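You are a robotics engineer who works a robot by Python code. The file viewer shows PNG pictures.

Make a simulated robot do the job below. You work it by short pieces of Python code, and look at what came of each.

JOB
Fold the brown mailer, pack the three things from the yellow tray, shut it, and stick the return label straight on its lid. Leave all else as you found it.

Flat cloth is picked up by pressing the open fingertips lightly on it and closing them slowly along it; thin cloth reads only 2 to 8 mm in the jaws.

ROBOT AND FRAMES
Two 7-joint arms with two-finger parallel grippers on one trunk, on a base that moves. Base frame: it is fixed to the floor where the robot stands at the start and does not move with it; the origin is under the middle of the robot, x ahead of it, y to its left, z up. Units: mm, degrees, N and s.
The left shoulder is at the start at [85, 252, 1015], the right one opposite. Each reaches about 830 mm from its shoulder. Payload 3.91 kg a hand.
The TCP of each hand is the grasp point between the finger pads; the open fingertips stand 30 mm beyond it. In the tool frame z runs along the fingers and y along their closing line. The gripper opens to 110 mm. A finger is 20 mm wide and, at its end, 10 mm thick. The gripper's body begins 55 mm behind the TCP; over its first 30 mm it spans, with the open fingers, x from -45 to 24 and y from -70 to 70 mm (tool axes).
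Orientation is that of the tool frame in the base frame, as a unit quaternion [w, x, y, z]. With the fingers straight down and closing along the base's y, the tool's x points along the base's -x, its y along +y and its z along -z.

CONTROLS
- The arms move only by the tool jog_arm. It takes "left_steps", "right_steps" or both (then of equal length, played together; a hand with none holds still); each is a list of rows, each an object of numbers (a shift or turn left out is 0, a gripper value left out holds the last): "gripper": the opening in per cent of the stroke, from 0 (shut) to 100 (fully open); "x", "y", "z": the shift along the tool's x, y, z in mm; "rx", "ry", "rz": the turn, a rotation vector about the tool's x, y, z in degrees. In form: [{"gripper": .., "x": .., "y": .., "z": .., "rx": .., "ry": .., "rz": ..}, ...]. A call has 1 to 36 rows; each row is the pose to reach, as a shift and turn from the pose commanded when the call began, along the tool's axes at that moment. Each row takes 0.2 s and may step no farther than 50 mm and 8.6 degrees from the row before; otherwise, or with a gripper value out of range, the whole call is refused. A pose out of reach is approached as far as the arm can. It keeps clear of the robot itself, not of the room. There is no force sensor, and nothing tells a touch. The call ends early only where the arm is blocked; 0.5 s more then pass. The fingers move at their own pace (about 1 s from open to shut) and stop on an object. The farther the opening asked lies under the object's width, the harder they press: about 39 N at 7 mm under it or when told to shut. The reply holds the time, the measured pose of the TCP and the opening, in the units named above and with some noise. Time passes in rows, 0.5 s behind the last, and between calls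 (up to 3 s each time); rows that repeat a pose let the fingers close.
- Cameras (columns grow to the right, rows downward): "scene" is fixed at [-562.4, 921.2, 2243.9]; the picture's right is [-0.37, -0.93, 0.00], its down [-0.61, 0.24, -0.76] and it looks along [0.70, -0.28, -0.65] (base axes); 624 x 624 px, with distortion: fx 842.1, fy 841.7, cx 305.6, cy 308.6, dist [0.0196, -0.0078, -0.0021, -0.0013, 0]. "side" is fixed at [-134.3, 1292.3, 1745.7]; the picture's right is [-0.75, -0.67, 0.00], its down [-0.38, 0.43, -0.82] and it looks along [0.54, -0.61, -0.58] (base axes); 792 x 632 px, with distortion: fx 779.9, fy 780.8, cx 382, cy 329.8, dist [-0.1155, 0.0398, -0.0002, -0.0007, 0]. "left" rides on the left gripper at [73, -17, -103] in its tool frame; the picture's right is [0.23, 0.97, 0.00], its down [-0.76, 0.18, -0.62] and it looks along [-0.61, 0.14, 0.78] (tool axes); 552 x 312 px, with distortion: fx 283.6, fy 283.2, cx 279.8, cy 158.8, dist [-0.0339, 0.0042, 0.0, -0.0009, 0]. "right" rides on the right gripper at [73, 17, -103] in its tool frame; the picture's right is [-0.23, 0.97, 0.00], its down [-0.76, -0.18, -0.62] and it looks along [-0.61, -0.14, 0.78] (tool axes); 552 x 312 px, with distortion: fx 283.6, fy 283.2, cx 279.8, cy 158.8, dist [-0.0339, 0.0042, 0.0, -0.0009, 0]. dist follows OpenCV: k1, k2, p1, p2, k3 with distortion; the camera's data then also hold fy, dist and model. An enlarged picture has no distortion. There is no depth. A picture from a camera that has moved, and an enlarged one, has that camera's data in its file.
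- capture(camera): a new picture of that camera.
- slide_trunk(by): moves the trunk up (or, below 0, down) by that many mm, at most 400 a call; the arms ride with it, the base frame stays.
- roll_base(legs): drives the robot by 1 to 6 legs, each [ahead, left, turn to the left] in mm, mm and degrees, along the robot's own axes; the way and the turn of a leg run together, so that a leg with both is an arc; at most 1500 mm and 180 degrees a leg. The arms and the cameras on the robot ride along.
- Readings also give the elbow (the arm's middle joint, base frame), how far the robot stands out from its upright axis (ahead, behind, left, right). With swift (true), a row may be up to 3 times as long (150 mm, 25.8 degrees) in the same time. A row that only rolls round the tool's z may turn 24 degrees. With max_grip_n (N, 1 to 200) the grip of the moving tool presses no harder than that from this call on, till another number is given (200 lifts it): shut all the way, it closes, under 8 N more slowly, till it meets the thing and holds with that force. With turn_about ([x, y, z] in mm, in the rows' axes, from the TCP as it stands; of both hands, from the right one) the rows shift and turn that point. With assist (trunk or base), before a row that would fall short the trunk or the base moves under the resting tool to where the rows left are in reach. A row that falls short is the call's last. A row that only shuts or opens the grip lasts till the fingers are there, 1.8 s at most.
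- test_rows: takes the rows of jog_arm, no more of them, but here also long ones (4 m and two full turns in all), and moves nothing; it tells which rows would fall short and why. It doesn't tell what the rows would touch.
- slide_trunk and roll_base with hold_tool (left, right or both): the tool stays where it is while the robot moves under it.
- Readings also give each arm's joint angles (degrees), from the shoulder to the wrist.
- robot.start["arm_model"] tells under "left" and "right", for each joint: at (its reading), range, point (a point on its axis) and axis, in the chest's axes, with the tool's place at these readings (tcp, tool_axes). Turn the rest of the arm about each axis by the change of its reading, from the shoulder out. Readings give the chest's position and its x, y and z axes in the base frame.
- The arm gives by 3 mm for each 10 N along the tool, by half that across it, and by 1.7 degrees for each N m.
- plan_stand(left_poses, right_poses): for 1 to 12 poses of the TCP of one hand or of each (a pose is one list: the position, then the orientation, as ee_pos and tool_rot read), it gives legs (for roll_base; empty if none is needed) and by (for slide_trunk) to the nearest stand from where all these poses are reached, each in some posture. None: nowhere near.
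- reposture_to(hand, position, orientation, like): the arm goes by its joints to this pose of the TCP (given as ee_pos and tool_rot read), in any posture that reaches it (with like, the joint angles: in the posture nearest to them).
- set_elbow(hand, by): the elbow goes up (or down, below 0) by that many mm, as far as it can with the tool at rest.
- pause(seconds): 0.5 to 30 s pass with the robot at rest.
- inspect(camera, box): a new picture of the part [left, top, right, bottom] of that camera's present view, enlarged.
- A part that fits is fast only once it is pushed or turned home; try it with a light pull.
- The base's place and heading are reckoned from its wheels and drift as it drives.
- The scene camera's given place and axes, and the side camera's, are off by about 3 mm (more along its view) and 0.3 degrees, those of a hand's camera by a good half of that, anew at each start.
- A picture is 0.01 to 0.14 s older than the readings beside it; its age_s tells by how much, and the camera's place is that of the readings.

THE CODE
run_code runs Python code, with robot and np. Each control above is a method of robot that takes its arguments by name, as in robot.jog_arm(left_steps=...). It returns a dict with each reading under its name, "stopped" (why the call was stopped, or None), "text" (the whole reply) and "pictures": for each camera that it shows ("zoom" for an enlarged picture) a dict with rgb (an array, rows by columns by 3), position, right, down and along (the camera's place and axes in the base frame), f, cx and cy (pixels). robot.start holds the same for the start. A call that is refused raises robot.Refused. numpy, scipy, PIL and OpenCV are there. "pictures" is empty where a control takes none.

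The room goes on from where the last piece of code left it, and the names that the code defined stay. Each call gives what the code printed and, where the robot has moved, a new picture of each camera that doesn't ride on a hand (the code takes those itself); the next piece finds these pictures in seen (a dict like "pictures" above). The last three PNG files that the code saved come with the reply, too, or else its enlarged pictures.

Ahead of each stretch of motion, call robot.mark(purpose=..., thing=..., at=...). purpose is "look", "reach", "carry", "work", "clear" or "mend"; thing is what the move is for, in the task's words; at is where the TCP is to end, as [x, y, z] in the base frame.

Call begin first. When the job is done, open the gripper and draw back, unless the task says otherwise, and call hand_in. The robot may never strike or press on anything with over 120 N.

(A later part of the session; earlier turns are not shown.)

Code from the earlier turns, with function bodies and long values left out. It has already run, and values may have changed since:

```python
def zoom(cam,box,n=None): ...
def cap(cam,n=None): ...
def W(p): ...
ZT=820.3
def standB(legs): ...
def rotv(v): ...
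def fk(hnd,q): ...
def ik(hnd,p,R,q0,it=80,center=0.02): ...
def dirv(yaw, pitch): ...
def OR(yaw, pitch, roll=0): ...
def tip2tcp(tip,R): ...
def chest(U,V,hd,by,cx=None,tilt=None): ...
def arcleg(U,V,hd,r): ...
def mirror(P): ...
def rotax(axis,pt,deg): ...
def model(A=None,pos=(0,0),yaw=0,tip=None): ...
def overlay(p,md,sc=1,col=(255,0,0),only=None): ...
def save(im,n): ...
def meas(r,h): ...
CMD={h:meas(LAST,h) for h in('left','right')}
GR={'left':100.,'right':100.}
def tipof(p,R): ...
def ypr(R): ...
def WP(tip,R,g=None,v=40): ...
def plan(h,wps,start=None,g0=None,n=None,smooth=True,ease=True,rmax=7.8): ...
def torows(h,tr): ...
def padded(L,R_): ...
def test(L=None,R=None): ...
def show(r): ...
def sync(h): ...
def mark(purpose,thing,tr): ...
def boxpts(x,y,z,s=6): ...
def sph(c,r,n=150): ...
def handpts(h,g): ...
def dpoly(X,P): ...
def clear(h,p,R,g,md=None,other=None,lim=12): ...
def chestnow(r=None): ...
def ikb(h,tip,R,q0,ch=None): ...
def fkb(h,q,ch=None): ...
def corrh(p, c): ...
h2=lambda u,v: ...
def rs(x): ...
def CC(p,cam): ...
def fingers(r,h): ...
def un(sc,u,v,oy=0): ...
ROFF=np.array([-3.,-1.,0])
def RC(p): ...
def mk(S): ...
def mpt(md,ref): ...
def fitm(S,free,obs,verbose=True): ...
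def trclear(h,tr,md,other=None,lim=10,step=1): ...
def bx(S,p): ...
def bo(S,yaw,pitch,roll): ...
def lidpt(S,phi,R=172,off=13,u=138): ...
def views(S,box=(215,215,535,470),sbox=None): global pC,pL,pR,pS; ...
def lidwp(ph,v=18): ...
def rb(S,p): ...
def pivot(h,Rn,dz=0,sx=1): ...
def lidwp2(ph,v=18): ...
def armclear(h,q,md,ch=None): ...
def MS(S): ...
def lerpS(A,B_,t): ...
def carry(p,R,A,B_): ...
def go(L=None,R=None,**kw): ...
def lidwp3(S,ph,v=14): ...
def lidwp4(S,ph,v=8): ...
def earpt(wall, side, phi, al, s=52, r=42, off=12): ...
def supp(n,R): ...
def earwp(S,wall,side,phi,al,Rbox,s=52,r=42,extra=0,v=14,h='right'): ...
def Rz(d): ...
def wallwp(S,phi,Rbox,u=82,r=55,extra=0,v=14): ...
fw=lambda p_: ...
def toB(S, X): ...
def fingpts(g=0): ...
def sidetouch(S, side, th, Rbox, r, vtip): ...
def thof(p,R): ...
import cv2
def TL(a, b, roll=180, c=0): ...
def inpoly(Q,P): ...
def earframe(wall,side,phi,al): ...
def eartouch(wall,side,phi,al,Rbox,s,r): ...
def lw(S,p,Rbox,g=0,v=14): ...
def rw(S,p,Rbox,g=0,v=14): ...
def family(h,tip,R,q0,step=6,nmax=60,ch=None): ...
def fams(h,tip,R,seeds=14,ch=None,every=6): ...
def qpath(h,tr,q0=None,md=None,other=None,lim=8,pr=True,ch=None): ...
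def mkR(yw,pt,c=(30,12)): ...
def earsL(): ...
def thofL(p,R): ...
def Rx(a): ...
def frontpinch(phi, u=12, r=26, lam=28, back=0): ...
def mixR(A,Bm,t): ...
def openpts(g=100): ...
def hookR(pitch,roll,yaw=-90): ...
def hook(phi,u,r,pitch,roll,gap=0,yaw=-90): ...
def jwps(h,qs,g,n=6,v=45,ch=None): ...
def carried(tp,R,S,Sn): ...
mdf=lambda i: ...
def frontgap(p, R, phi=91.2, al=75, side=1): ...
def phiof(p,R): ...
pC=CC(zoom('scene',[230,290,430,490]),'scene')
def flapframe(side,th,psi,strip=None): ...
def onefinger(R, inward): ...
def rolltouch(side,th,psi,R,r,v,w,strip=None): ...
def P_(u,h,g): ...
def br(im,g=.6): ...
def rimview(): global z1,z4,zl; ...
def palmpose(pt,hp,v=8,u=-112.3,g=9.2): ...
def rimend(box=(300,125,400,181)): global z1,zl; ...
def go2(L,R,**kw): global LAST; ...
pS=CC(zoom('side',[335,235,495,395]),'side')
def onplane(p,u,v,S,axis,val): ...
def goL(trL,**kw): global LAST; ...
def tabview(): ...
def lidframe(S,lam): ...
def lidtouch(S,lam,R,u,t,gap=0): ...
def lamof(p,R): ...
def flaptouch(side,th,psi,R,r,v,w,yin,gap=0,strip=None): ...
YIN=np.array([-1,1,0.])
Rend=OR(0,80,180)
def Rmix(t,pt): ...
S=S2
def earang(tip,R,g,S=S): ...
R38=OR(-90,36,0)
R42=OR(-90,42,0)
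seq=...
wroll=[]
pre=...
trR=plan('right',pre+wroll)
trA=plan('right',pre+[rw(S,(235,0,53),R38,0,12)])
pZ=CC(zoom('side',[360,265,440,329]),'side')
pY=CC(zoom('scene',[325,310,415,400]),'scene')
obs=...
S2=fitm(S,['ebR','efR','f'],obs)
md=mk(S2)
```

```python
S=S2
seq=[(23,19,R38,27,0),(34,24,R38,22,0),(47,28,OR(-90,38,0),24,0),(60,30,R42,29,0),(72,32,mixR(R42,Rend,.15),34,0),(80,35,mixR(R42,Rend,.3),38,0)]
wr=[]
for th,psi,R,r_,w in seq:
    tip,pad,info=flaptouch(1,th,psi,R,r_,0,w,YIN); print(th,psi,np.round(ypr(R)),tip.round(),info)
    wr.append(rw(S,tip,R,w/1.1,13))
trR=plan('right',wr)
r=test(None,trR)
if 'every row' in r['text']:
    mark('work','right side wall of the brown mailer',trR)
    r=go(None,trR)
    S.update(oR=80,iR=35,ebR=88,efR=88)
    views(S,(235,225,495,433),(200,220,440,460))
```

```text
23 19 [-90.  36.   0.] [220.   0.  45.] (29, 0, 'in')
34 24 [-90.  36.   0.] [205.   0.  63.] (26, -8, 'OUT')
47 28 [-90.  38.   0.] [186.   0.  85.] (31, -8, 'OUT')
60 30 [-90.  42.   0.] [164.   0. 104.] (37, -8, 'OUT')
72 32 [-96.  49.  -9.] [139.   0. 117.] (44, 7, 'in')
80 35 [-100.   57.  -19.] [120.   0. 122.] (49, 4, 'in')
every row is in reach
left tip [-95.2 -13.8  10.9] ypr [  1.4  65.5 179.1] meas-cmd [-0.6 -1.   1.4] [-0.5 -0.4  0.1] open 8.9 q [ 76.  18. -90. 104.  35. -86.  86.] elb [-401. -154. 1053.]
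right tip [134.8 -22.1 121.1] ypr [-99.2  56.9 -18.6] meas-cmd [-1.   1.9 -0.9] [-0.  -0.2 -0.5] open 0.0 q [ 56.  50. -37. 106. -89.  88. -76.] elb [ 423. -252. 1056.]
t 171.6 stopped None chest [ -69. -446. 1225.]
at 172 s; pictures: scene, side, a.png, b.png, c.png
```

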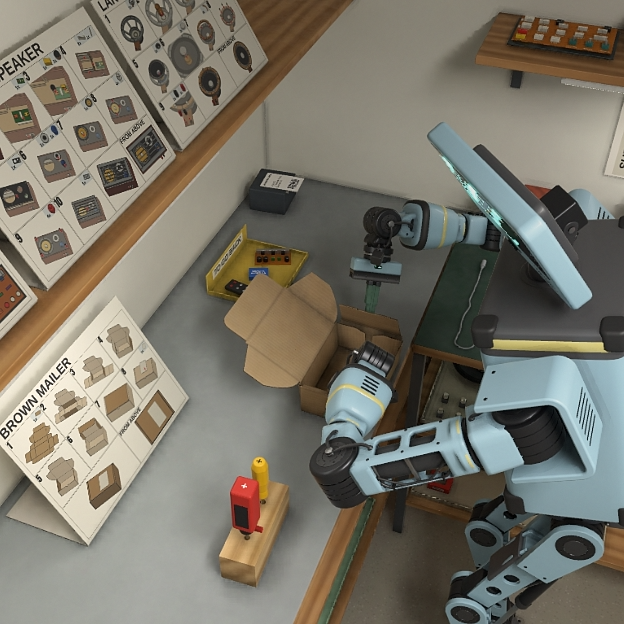

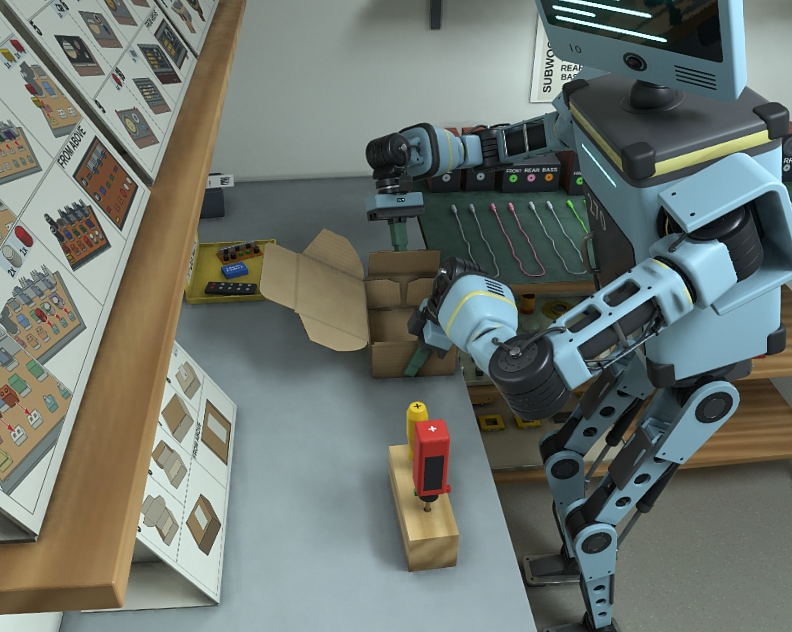

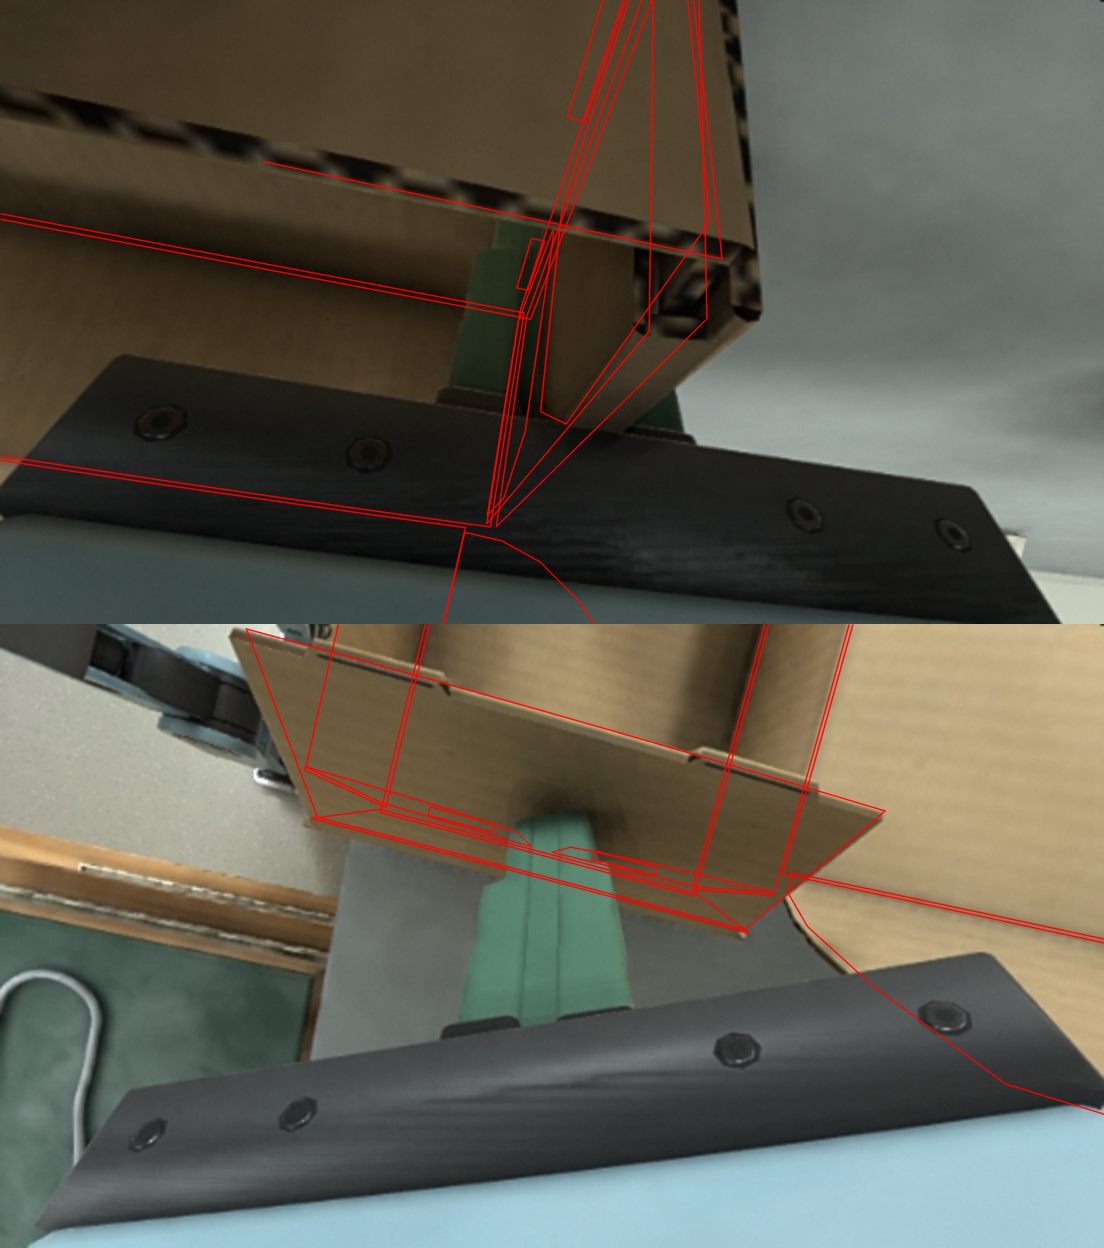

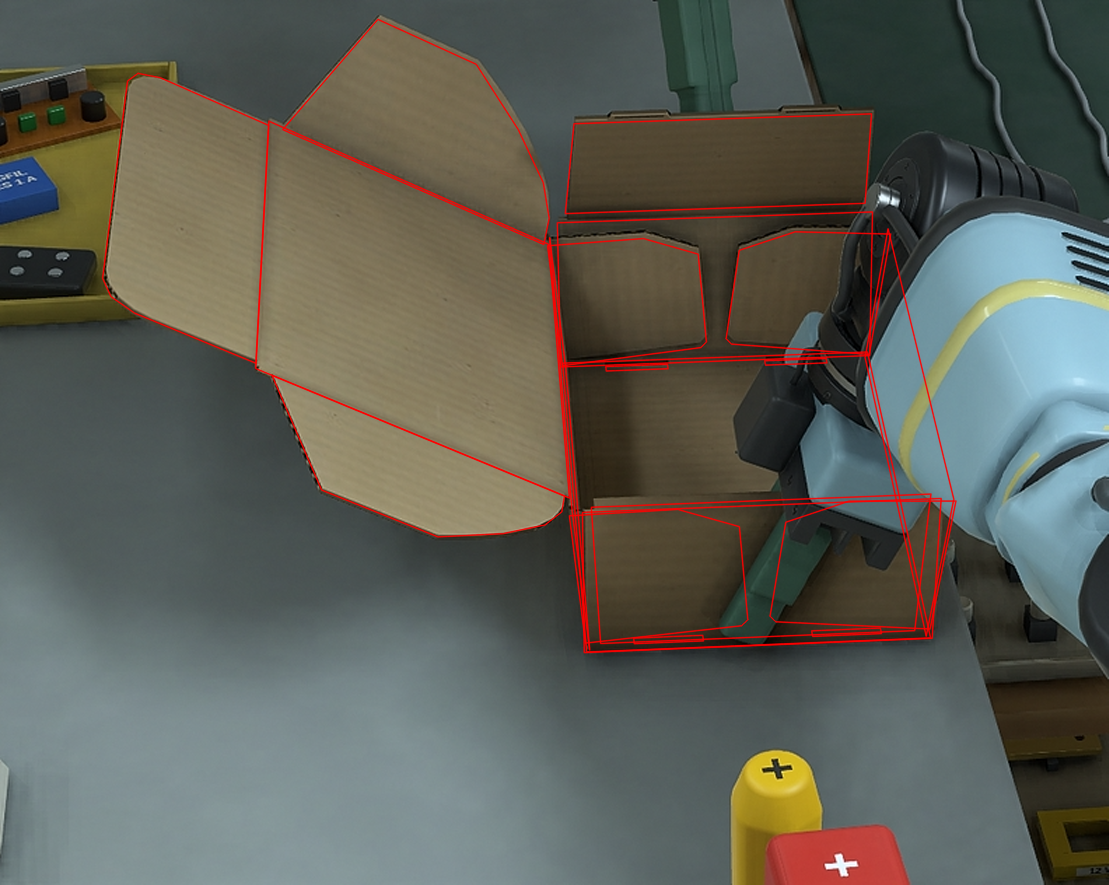

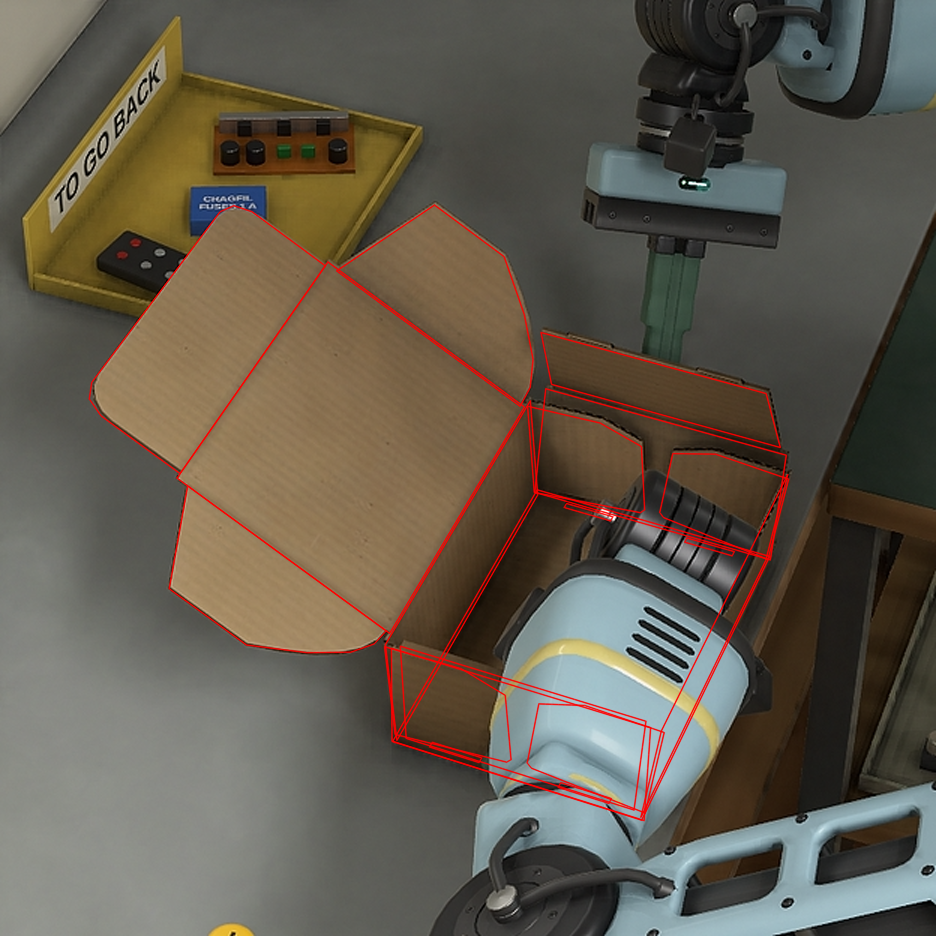

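```python
seq=[(88,44,mixR(R42,Rend,.5),43,10),(90,56,mixR(R42,Rend,.7),46,28),(90,68,mixR(R42,Rend,.87),49,47),(90,82,Rend,51,62)]
wr=[]
for th,psi,R,r_,w in seq:
    tip,pad,info=flaptouch(1,th,psi,R,r_,0,w,YIN); print(th,psi,np.round(ypr(R)),tip.round(),info)
    wr.append(rw(S,tip,R,w/1.1,12))
trR=plan('right',wr)
qpath('right',trR,md=mk(dict(S,oR=90,iR=82)),other=(*CMD['left'],GR['left']))
r=test(None,trR)
if 'every row' in r['text']:
    mark('work','right side wall of the brown mailer',trR)
    r=go(None,trR)
    S.update(oR=90,iR=82,ebR=90,efR=90)
    views(S,(235,225,495,433),(200,220,440,460))
```

```text
88 44 [-103.   68.  -34.] [ 96.  -3. 120.] (56, 0, 'in')
90 56 [-96.  78. -59.] [ 90.  -6. 112.] (58, -4, 'in')
90 68 [ -45.   84. -124.] [ 92.  -4. 105.] (60, -8, 'in')
90 82 [  0.  80. 180.] [93.  0. 94.] (60, -10, 'in')
0 [130. -25. 122.] [ 57.  49. -38. 107. -91.  89. -77.]  [ 417. -247. 1057.] {} {}
1 [120. -26. 121.] [ 59.  47. -41. 108. -94.  92. -80.]  [ 409. -236. 1057.] {} {}
2 [114. -27. 121.] [ 61.  46. -43. 109. -97.  94. -83.]  [ 401. -226. 1058.] {} {}
3 [110. -28. 119.] [  63.   45.  -46.  110. -100.   96.  -86.]  [ 396. -218. 1061.] {} {}
4 [108. -29. 116.] [  64.   44.  -48.  112. -103.   97.  -90.]  [ 391. -212. 1062.] {} {}
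5 [106. -30. 113.] [  66.   43.  -51.  113. -106.   98.  -93.]  [ 388. -208. 1064.] {} {}
6 [107. -30. 110.] [  67.   43.  -53.  114. -109.   99.  -97.]  [ 385. -204. 1066.] {} {}
7 [107. -29. 107.] [  68.   42.  -55.  116. -113.  100. -101.]  [ 383. -200. 1068.] {} {}
8 [108. -28. 103.] [  69.   42.  -58.  117. -116.  100. -106.]  [ 382. -198. 1070.] {} {}
9 [109. -25.  98.] [  69.   42.  -61.  119. -120.  100. -110.]  [ 380. -196. 1071.] {'fing-iR': 6} {}
10 [109. -24.  94.] [  70.   42.  -62.  119. -123.  100. -112.]  [ 380. -196. 1071.] {'fing-iR': 1} {}
every row is in reach
left tip [-95.1 -14.   10.9] ypr [  1.4  65.3 179.4] meas-cmd [-0.5 -1.2  1.4] [-0.4 -0.3 -0.1] open 8.9 q [ 76.  18. -90. 104.  35. -86.  86.] elb [-401. -154. 1053.]
right tip [107.5 -23.6  93.9] ypr [   0.1   79.9 -179.2] meas-cmd [-1.3  0.1 -0.6] [ 0.1  0.1 -0.2] open 61.8 q [  70.   42.  -63.  119. -122.   99. -112.] elb [ 380. -198. 1072.]
t 174.2 stopped None chest [ -69. -446. 1225.]
at 174 s; pictures: scene, side, a.png, b.png, c.png
```

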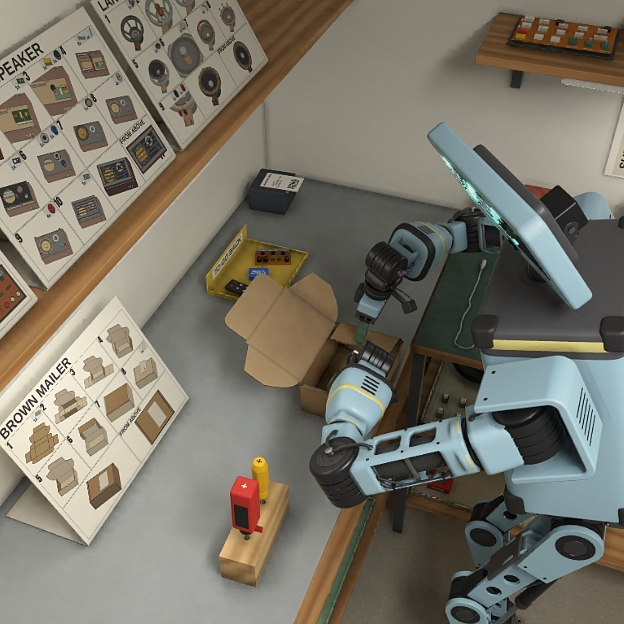

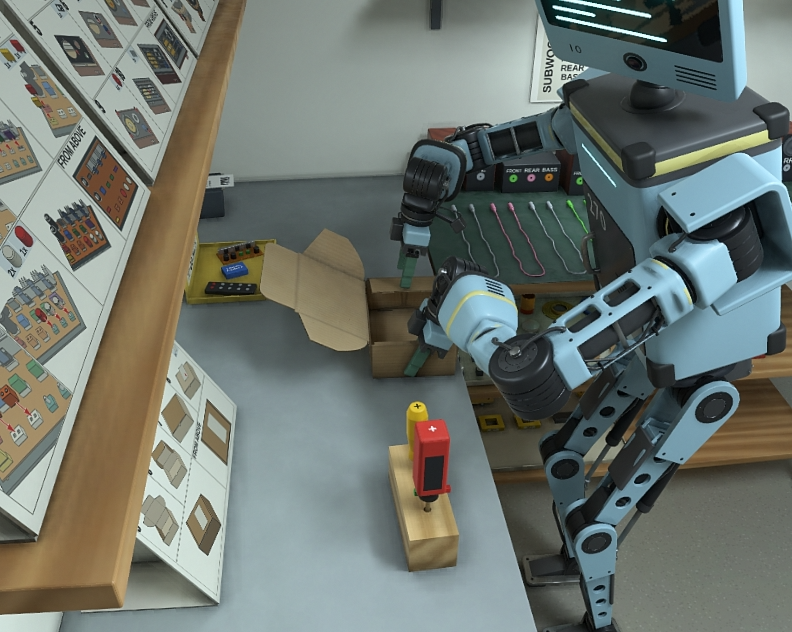

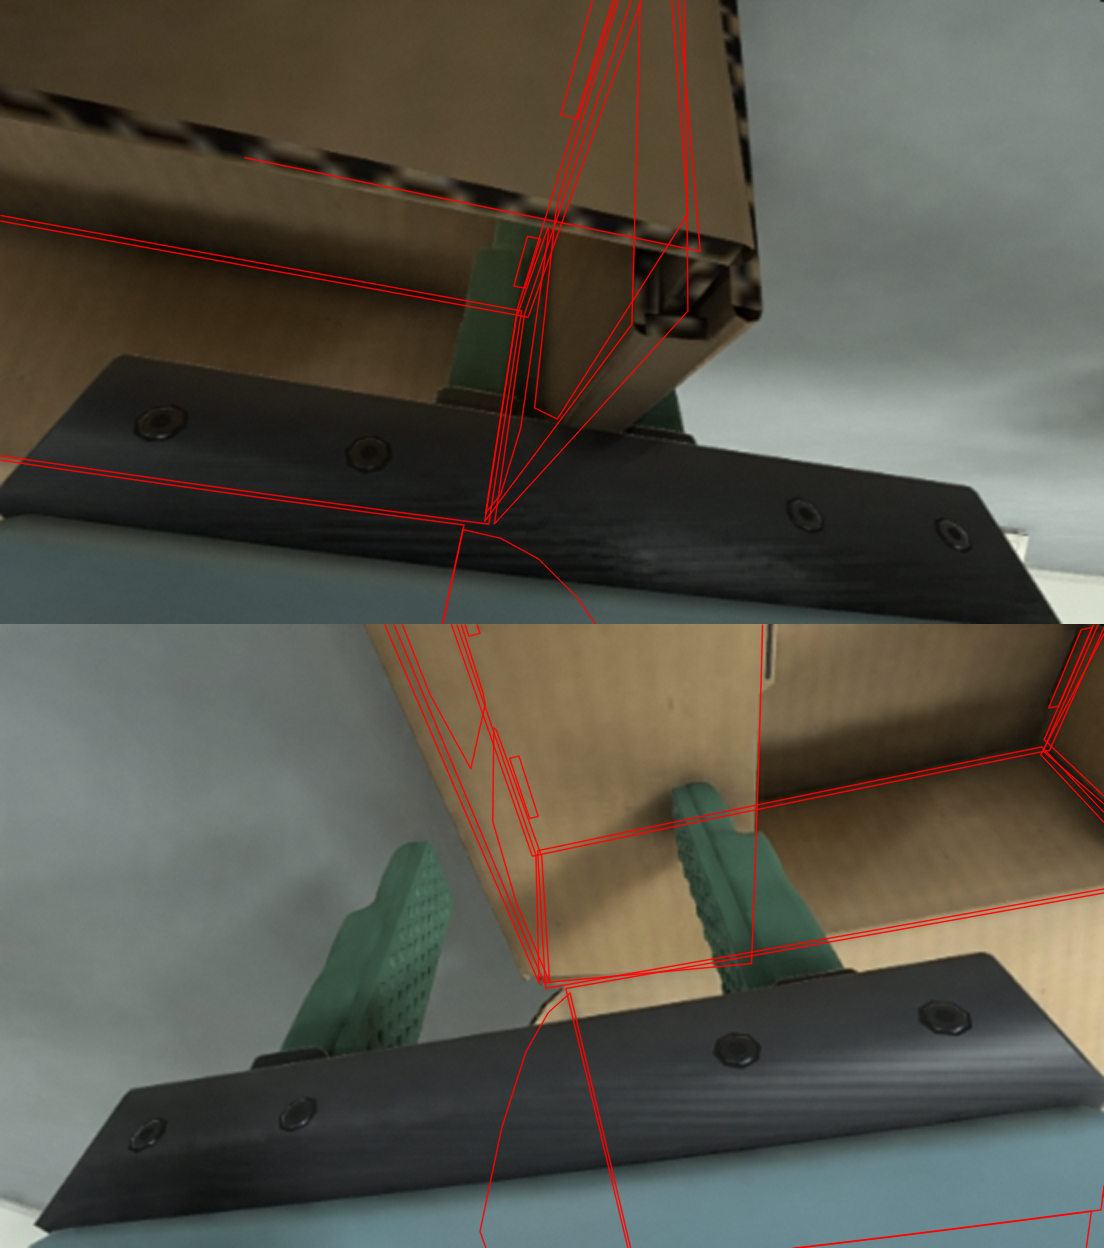

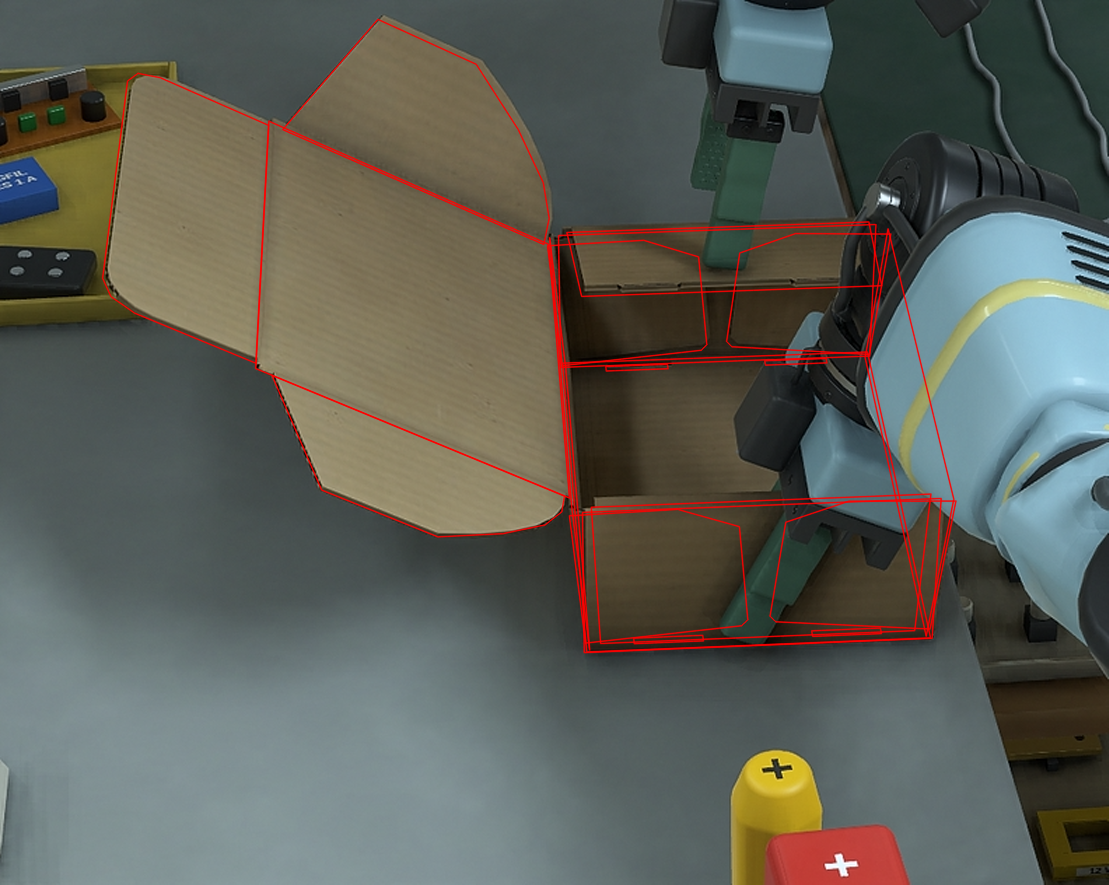

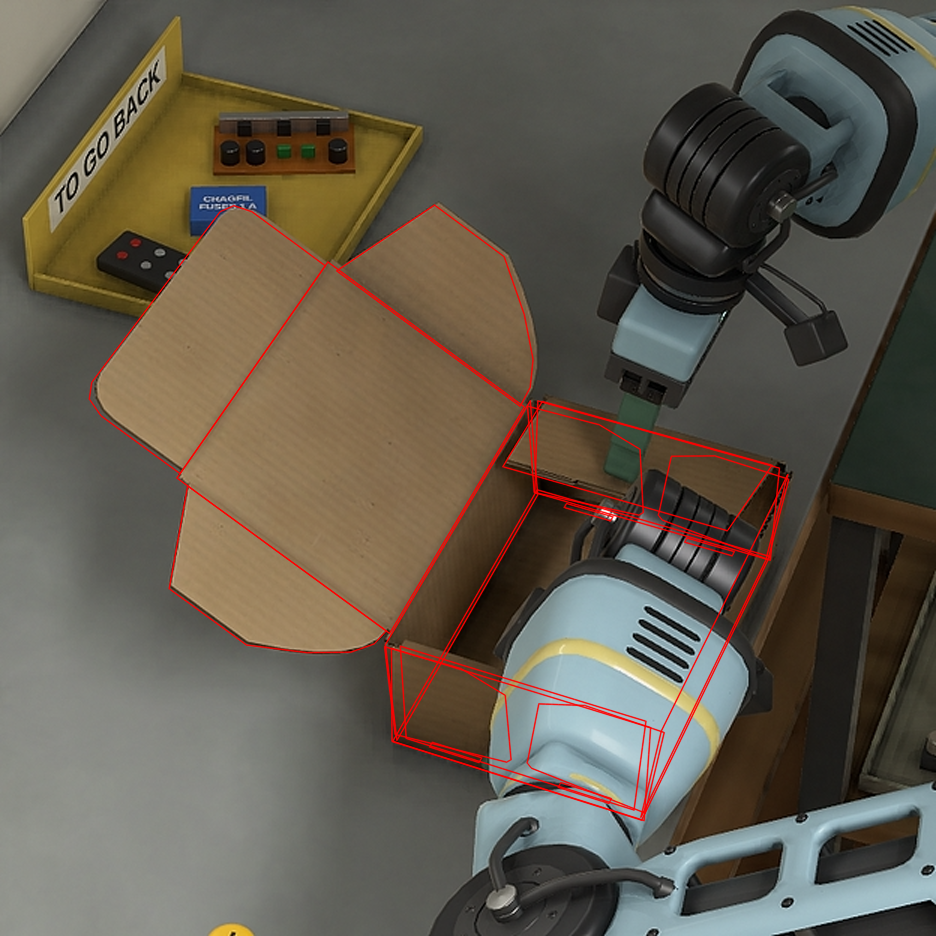

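```python
seq=[(95,52,127.5),(110,54,126),(125,56,122.5),(140,58,120.5),(153,60,119.5),(163,61,119)]
wr=[]
for psi,r_,uo in seq:
    tip,pad,info=rolltouch(1,90,psi,Rend,r_,0,0); w=uo-pad[0]; tip=pad+np.array([w/2,0,0]); print(psi,tip.round(1),pad.round(1),round(w,1),info)
    wr.append(rw(S,tip,Rend,w/1.1,9))
trR=plan('right',wr)
gs=[GR['right']]+[t[2] for t in trR]
trR=[(t[0],t[1],max(gs[i],gs[i+1]) if gs[i+1]<gs[i] else gs[i+1]) for i,t in enumerate(trR)]; trR.append((trR[-1][0],trR[-1][1],gs[-1]))
for t in trR: print(toB(S,tipof(t[0],t[1])-ROFF).round(1),round(t[2]*1.1,1))
qpath('right',trR,md=mk(dict(S,oR=90,iR=170)),other=(*CMD['left'],GR['left']))
r=test(None,trR)
```

```text
95 [93.4  0.  81. ] [59.2  0.  81. ] 68.3 (52, -10)
110 [92.6  0.  66.3] [59.2  0.  66.3] 66.8 (54, -10)
125 [92.8  0.  51.6] [63.2  0.  51.6] 59.3 (56, -10)
140 [95.8  0.  38. ] [71.1  0.  38. ] 49.4 (59, -10)
153 [100.2   0.   27.9] [80.8  0.  27.9] 38.7 (61, -10)
163 [104.6   0.   22.1] [90.1  0.  22.1] 28.9 (62, -10)
[[93.1  0.  90.3]] 63.9
[[93.4  0.  82. ]] 67.8
[[93.   0.  73.6]] 67.8
[[92.6  0.  65.3]] 67.5
[[92.7  0.  56.9]] 66.3
[[93.1  0.  48.6]] 62.1
[[95.1  0.  40.5]] 57.2
[[97.8  0.  32.6]] 51.2
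[[101.8   0.   25.3]] 43.8
[[104.6   0.   22.1]] 34.5
[[104.6   0.   22.1]] 28.9
0 [109. -24.  90.] [  70.   42.  -63.  119. -123.   99. -112.]  [ 381. -196. 1072.] {} {}
1 [110. -24.  82.] [  69.   42.  -63.  118. -124.   98. -112.]  [ 381. -198. 1069.] {} {}
2 [109. -24.  74.] [  68.   42.  -64.  118. -125.   97. -113.]  [ 381. -200. 1066.] {} {}
3 [109. -24.  65.] [  68.   42.  -65.  117. -126.   96. -113.]  [ 381. -202. 1063.] {} {}
4 [109. -24.  57.] [  67.   42.  -65.  117. -127.   95. -113.]  [ 380. -204. 1060.] {} {}
5 [109. -24.  49.] [  66.   42.  -66.  116. -127.   94. -113.]  [ 380. -206. 1057.] {'fing-oR': 7} {}
6 [111. -24.  40.] [  65.   42.  -66.  116. -128.   93. -114.]  [ 381. -209. 1054.] {'fing-oR': 6} {}
7 [114. -24.  33.] [  65.   43.  -66.  115. -129.   92. -114.]  [ 383. -212. 1053.] {'fing-oR': 6} {}
8 [118. -24.  25.] [  64.   43.  -67.  115. -129.   91. -115.]  [ 385. -215. 1051.] {'fing-oR': 6} {}
9 [121. -24.  22.] [  64.   44.  -67.  114. -130.   90. -115.]  [ 387. -217. 1051.] {'fing-ebR': 7, 'fing-efR': 7, 'fing-oR': 4, 'fing-iR': 8} {}
10 [121. -24.  22.] [  64.   44.  -67.  114. -130.   90. -115.]  [ 387. -217. 1051.] {'fing-ebR': 5, 'fing-efR': 5, 'fing-oR': 2, 'fing-iR': 5} {}
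every row is in reach
at 174 s; pictures: scene, side
```

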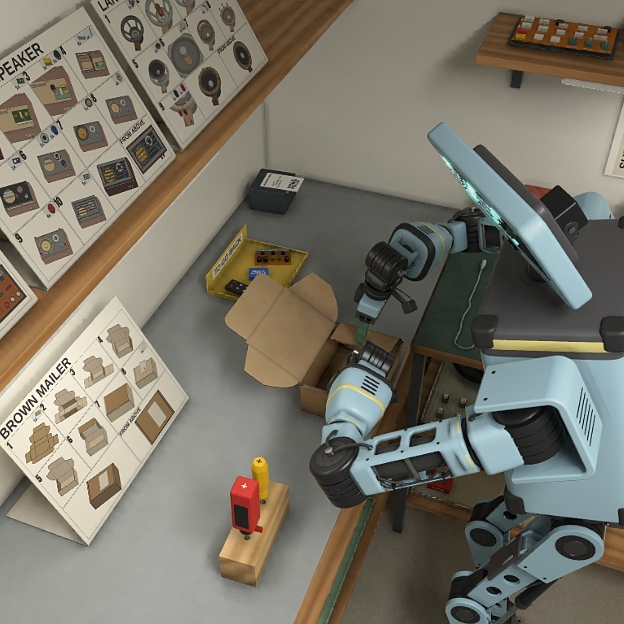

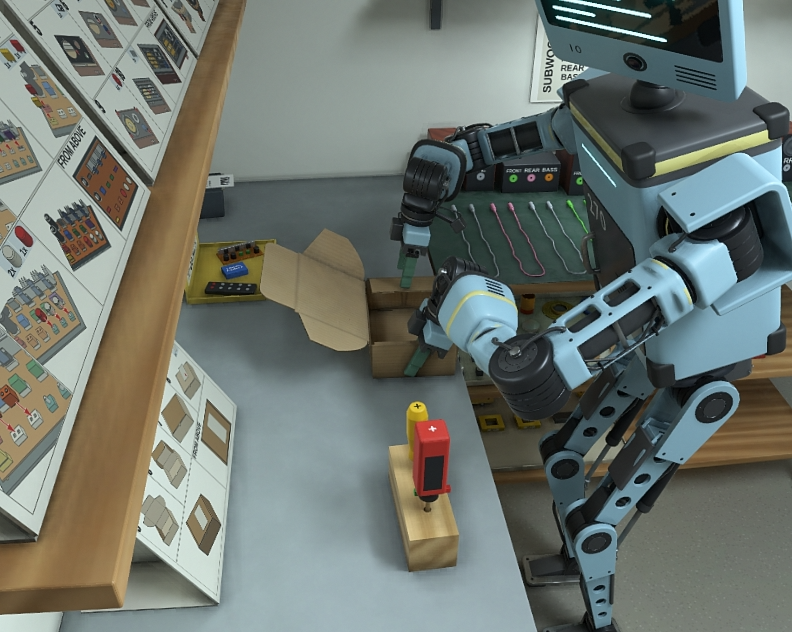

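```python
mark('work','right inner wall of the brown mailer',trR)
r=go(None,trR)
S.update(oR=90,iR=163)
views(S,(335,240,475,352),(200,220,440,460))
```

```text
left tip [-95.6 -14.   10.9] ypr [  0.9  65.5 179.8] meas-cmd [-1.  -1.2  1.4] [-0.5 -0.1  0. ] open 8.9 q [ 76.  18. -90. 104.  35. -86.  86.] elb [-401. -154. 1053.]
right tip [121.1 -23.1  21.9] ypr [  -0.4   79.8 -178.5] meas-cmd [ 0.4  0.7 -0.3] [ 0.2  0.3 -0.4] open 27.8 q [  64.   44.  -67.  114. -130.   90. -115.] elb [ 388. -217. 1052.]
t 177.0 stopped None chest [ -69. -446. 1225.]
at 177 s; pictures: scene, side, a.png, b.png, c.png
```

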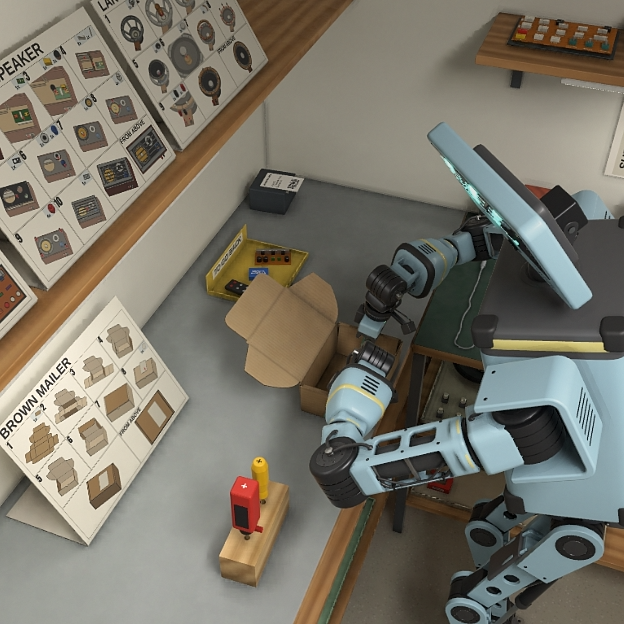

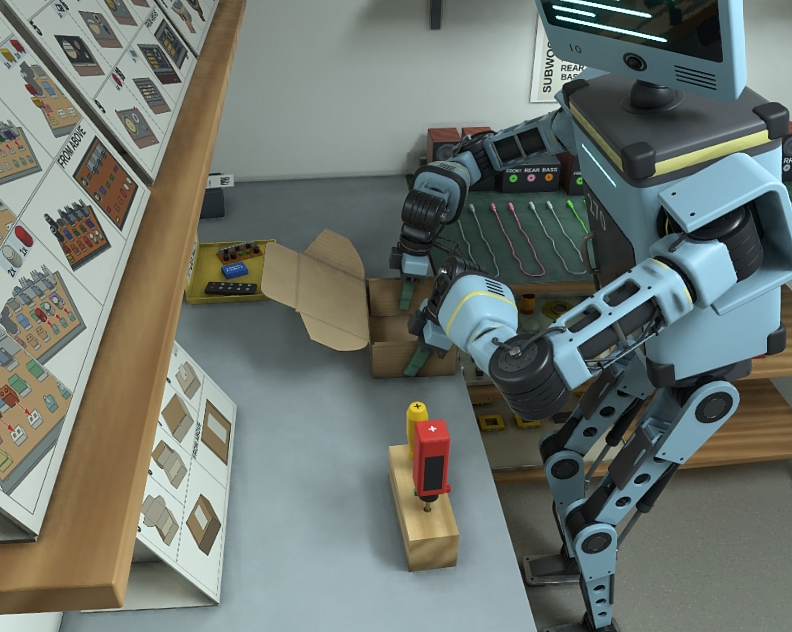

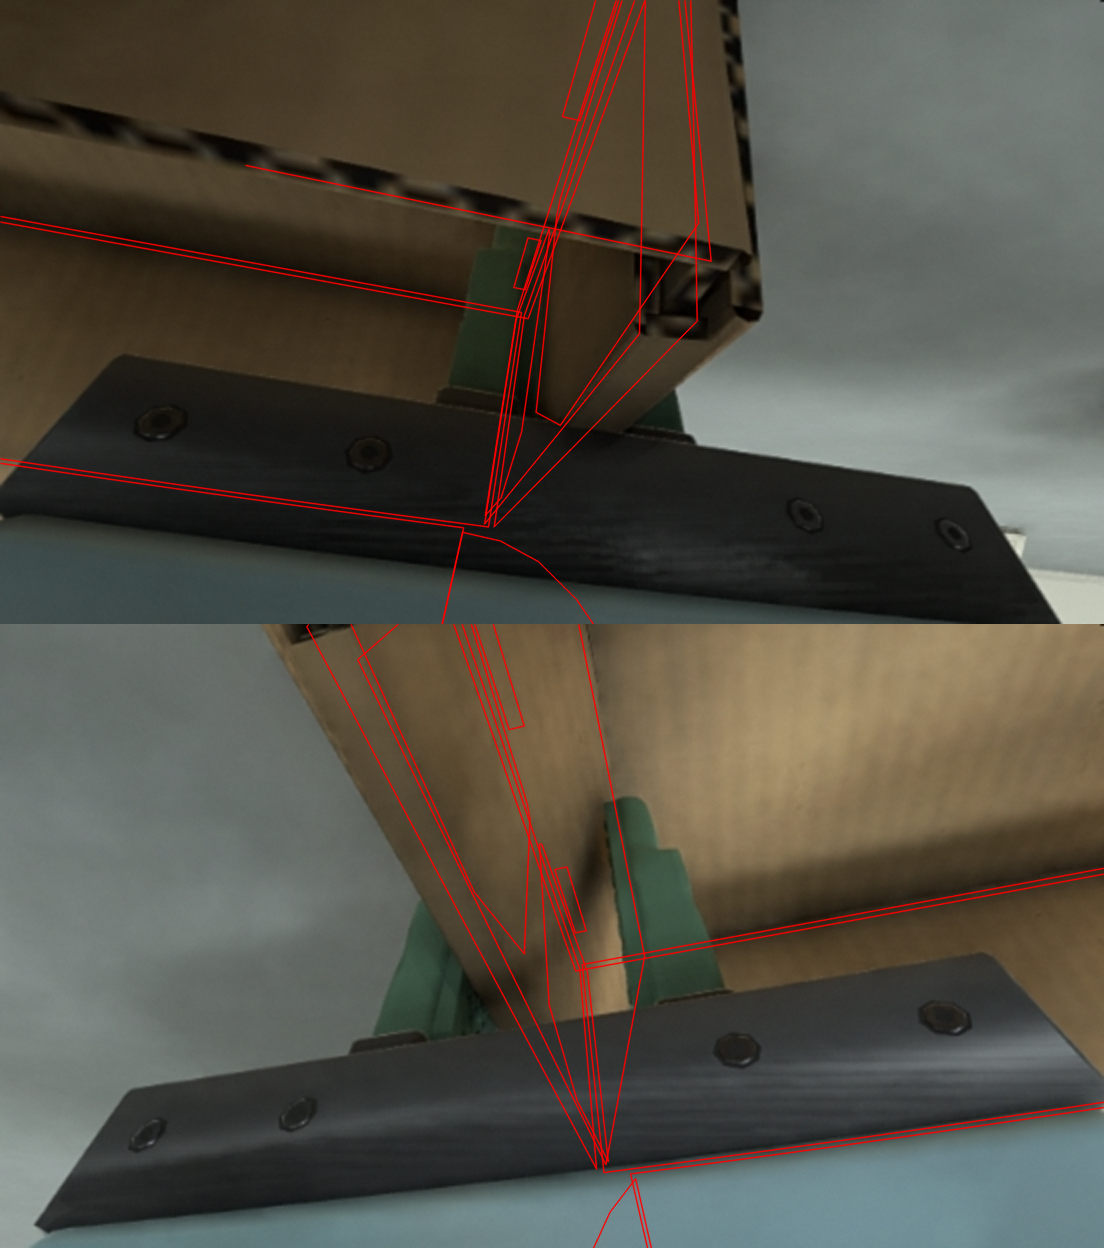

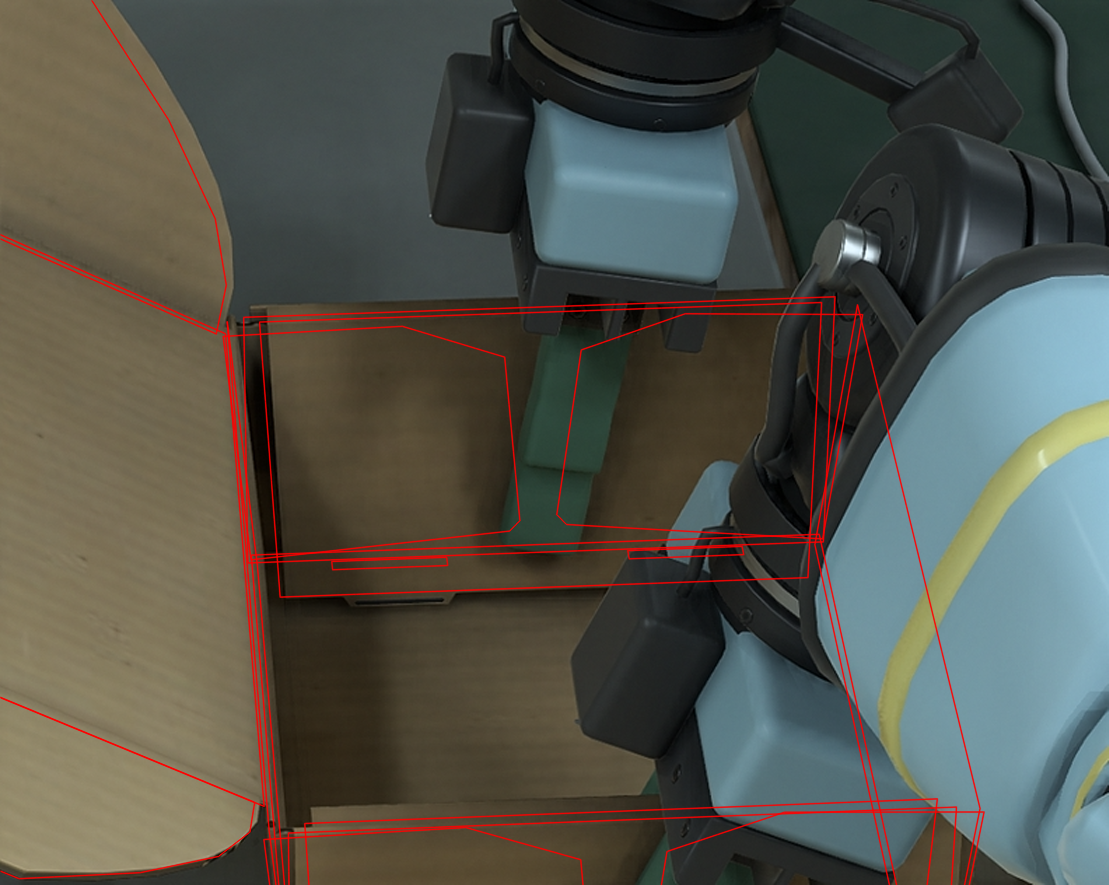

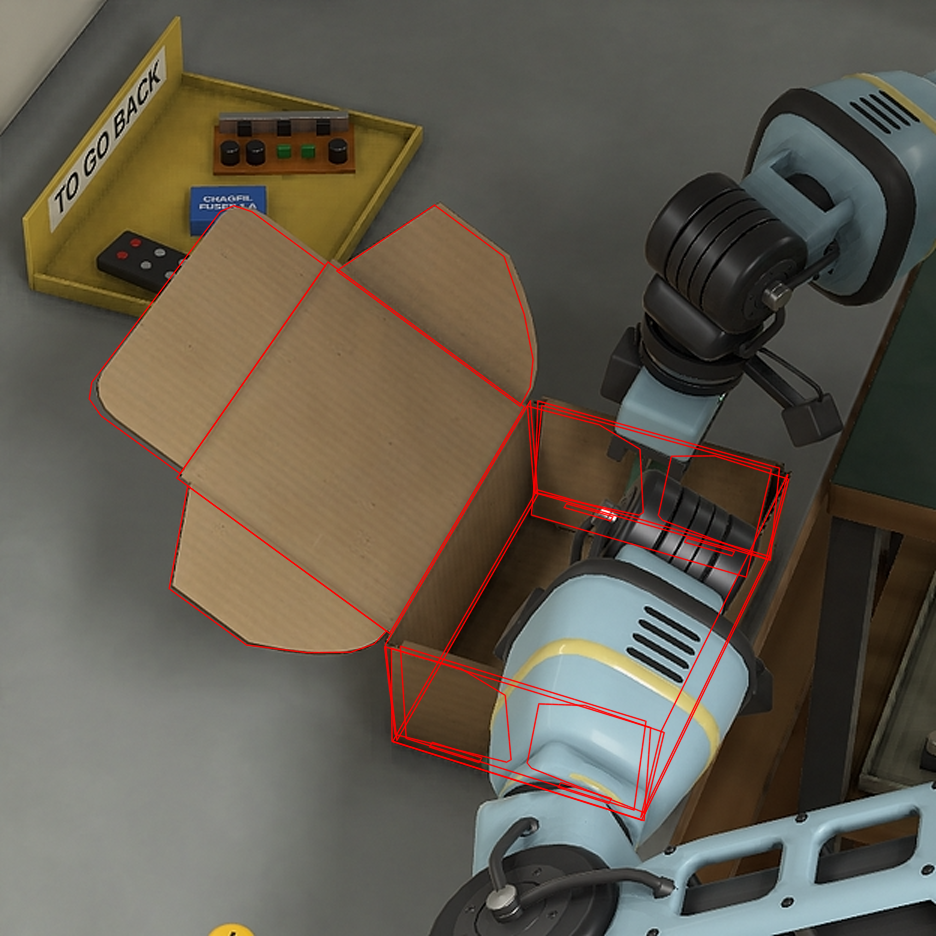

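```python
def RP(u,v,h,R,w): p,Rr,_,_=rw(S,(u,v,h),R,0); return (p,Rr,w/1.1)
trR=[RP(107,0,21.5,Rend,24),RP(109.5,0,21.5,Rend,19),RP(111.5,0,21.5,Rend,14),RP(112.3,0,21.5,Rend,9),RP(112.3,0,21.5,Rend,0),RP(112.3,0,21.5,Rend,0)]
mark('work','right inner wall of the brown mailer',trR)
r=go(None,trR)
S.update(oR=90,iR=180)
pR0=RC(cap('right')); save(cv2.resize(br(pR0['rgb'],1.3) if False else pR0['rgb'],None,fx=2,fy=2,interpolation=cv2.INTER_CUBIC),'a.png')
pZ0=CC(zoom('side',[360,265,440,329]),'side'); save(cv2.resize(pZ0['rgb'],None,fx=1.4,fy=1.4,interpolation=cv2.INTER_CUBIC),'b.png')
pY0=CC(zoom('scene',[325,310,415,400]),'scene'); save(cv2.resize(pY0['rgb'],None,fx=1.4,fy=1.4,interpolation=cv2.INTER_CUBIC),'c.png')
```

```text
left tip [-96.4 -13.8  10.9] ypr [   0.4   65.6 -180. ] meas-cmd [-1.7 -0.9  1.4] [-0.6  0.   0.2] open 8.9 q [ 76.  18. -90. 104.  35. -87.  86.] elb [-401. -152. 1059.]
right tip [129.4 -21.1  23.7] ypr [  2.7  79.9 178.1] meas-cmd [0.7 2.8 2.2] [ 0.  -0.3 -0.1] open 8.8 q [  64.   45.  -67.  114. -129.   90. -116.] elb [ 392. -220. 1055.]
t 178.6 stopped None chest [ -69. -448. 1225.]
at 179 s; pictures: scene, side, a.png, b.png, c.png
```

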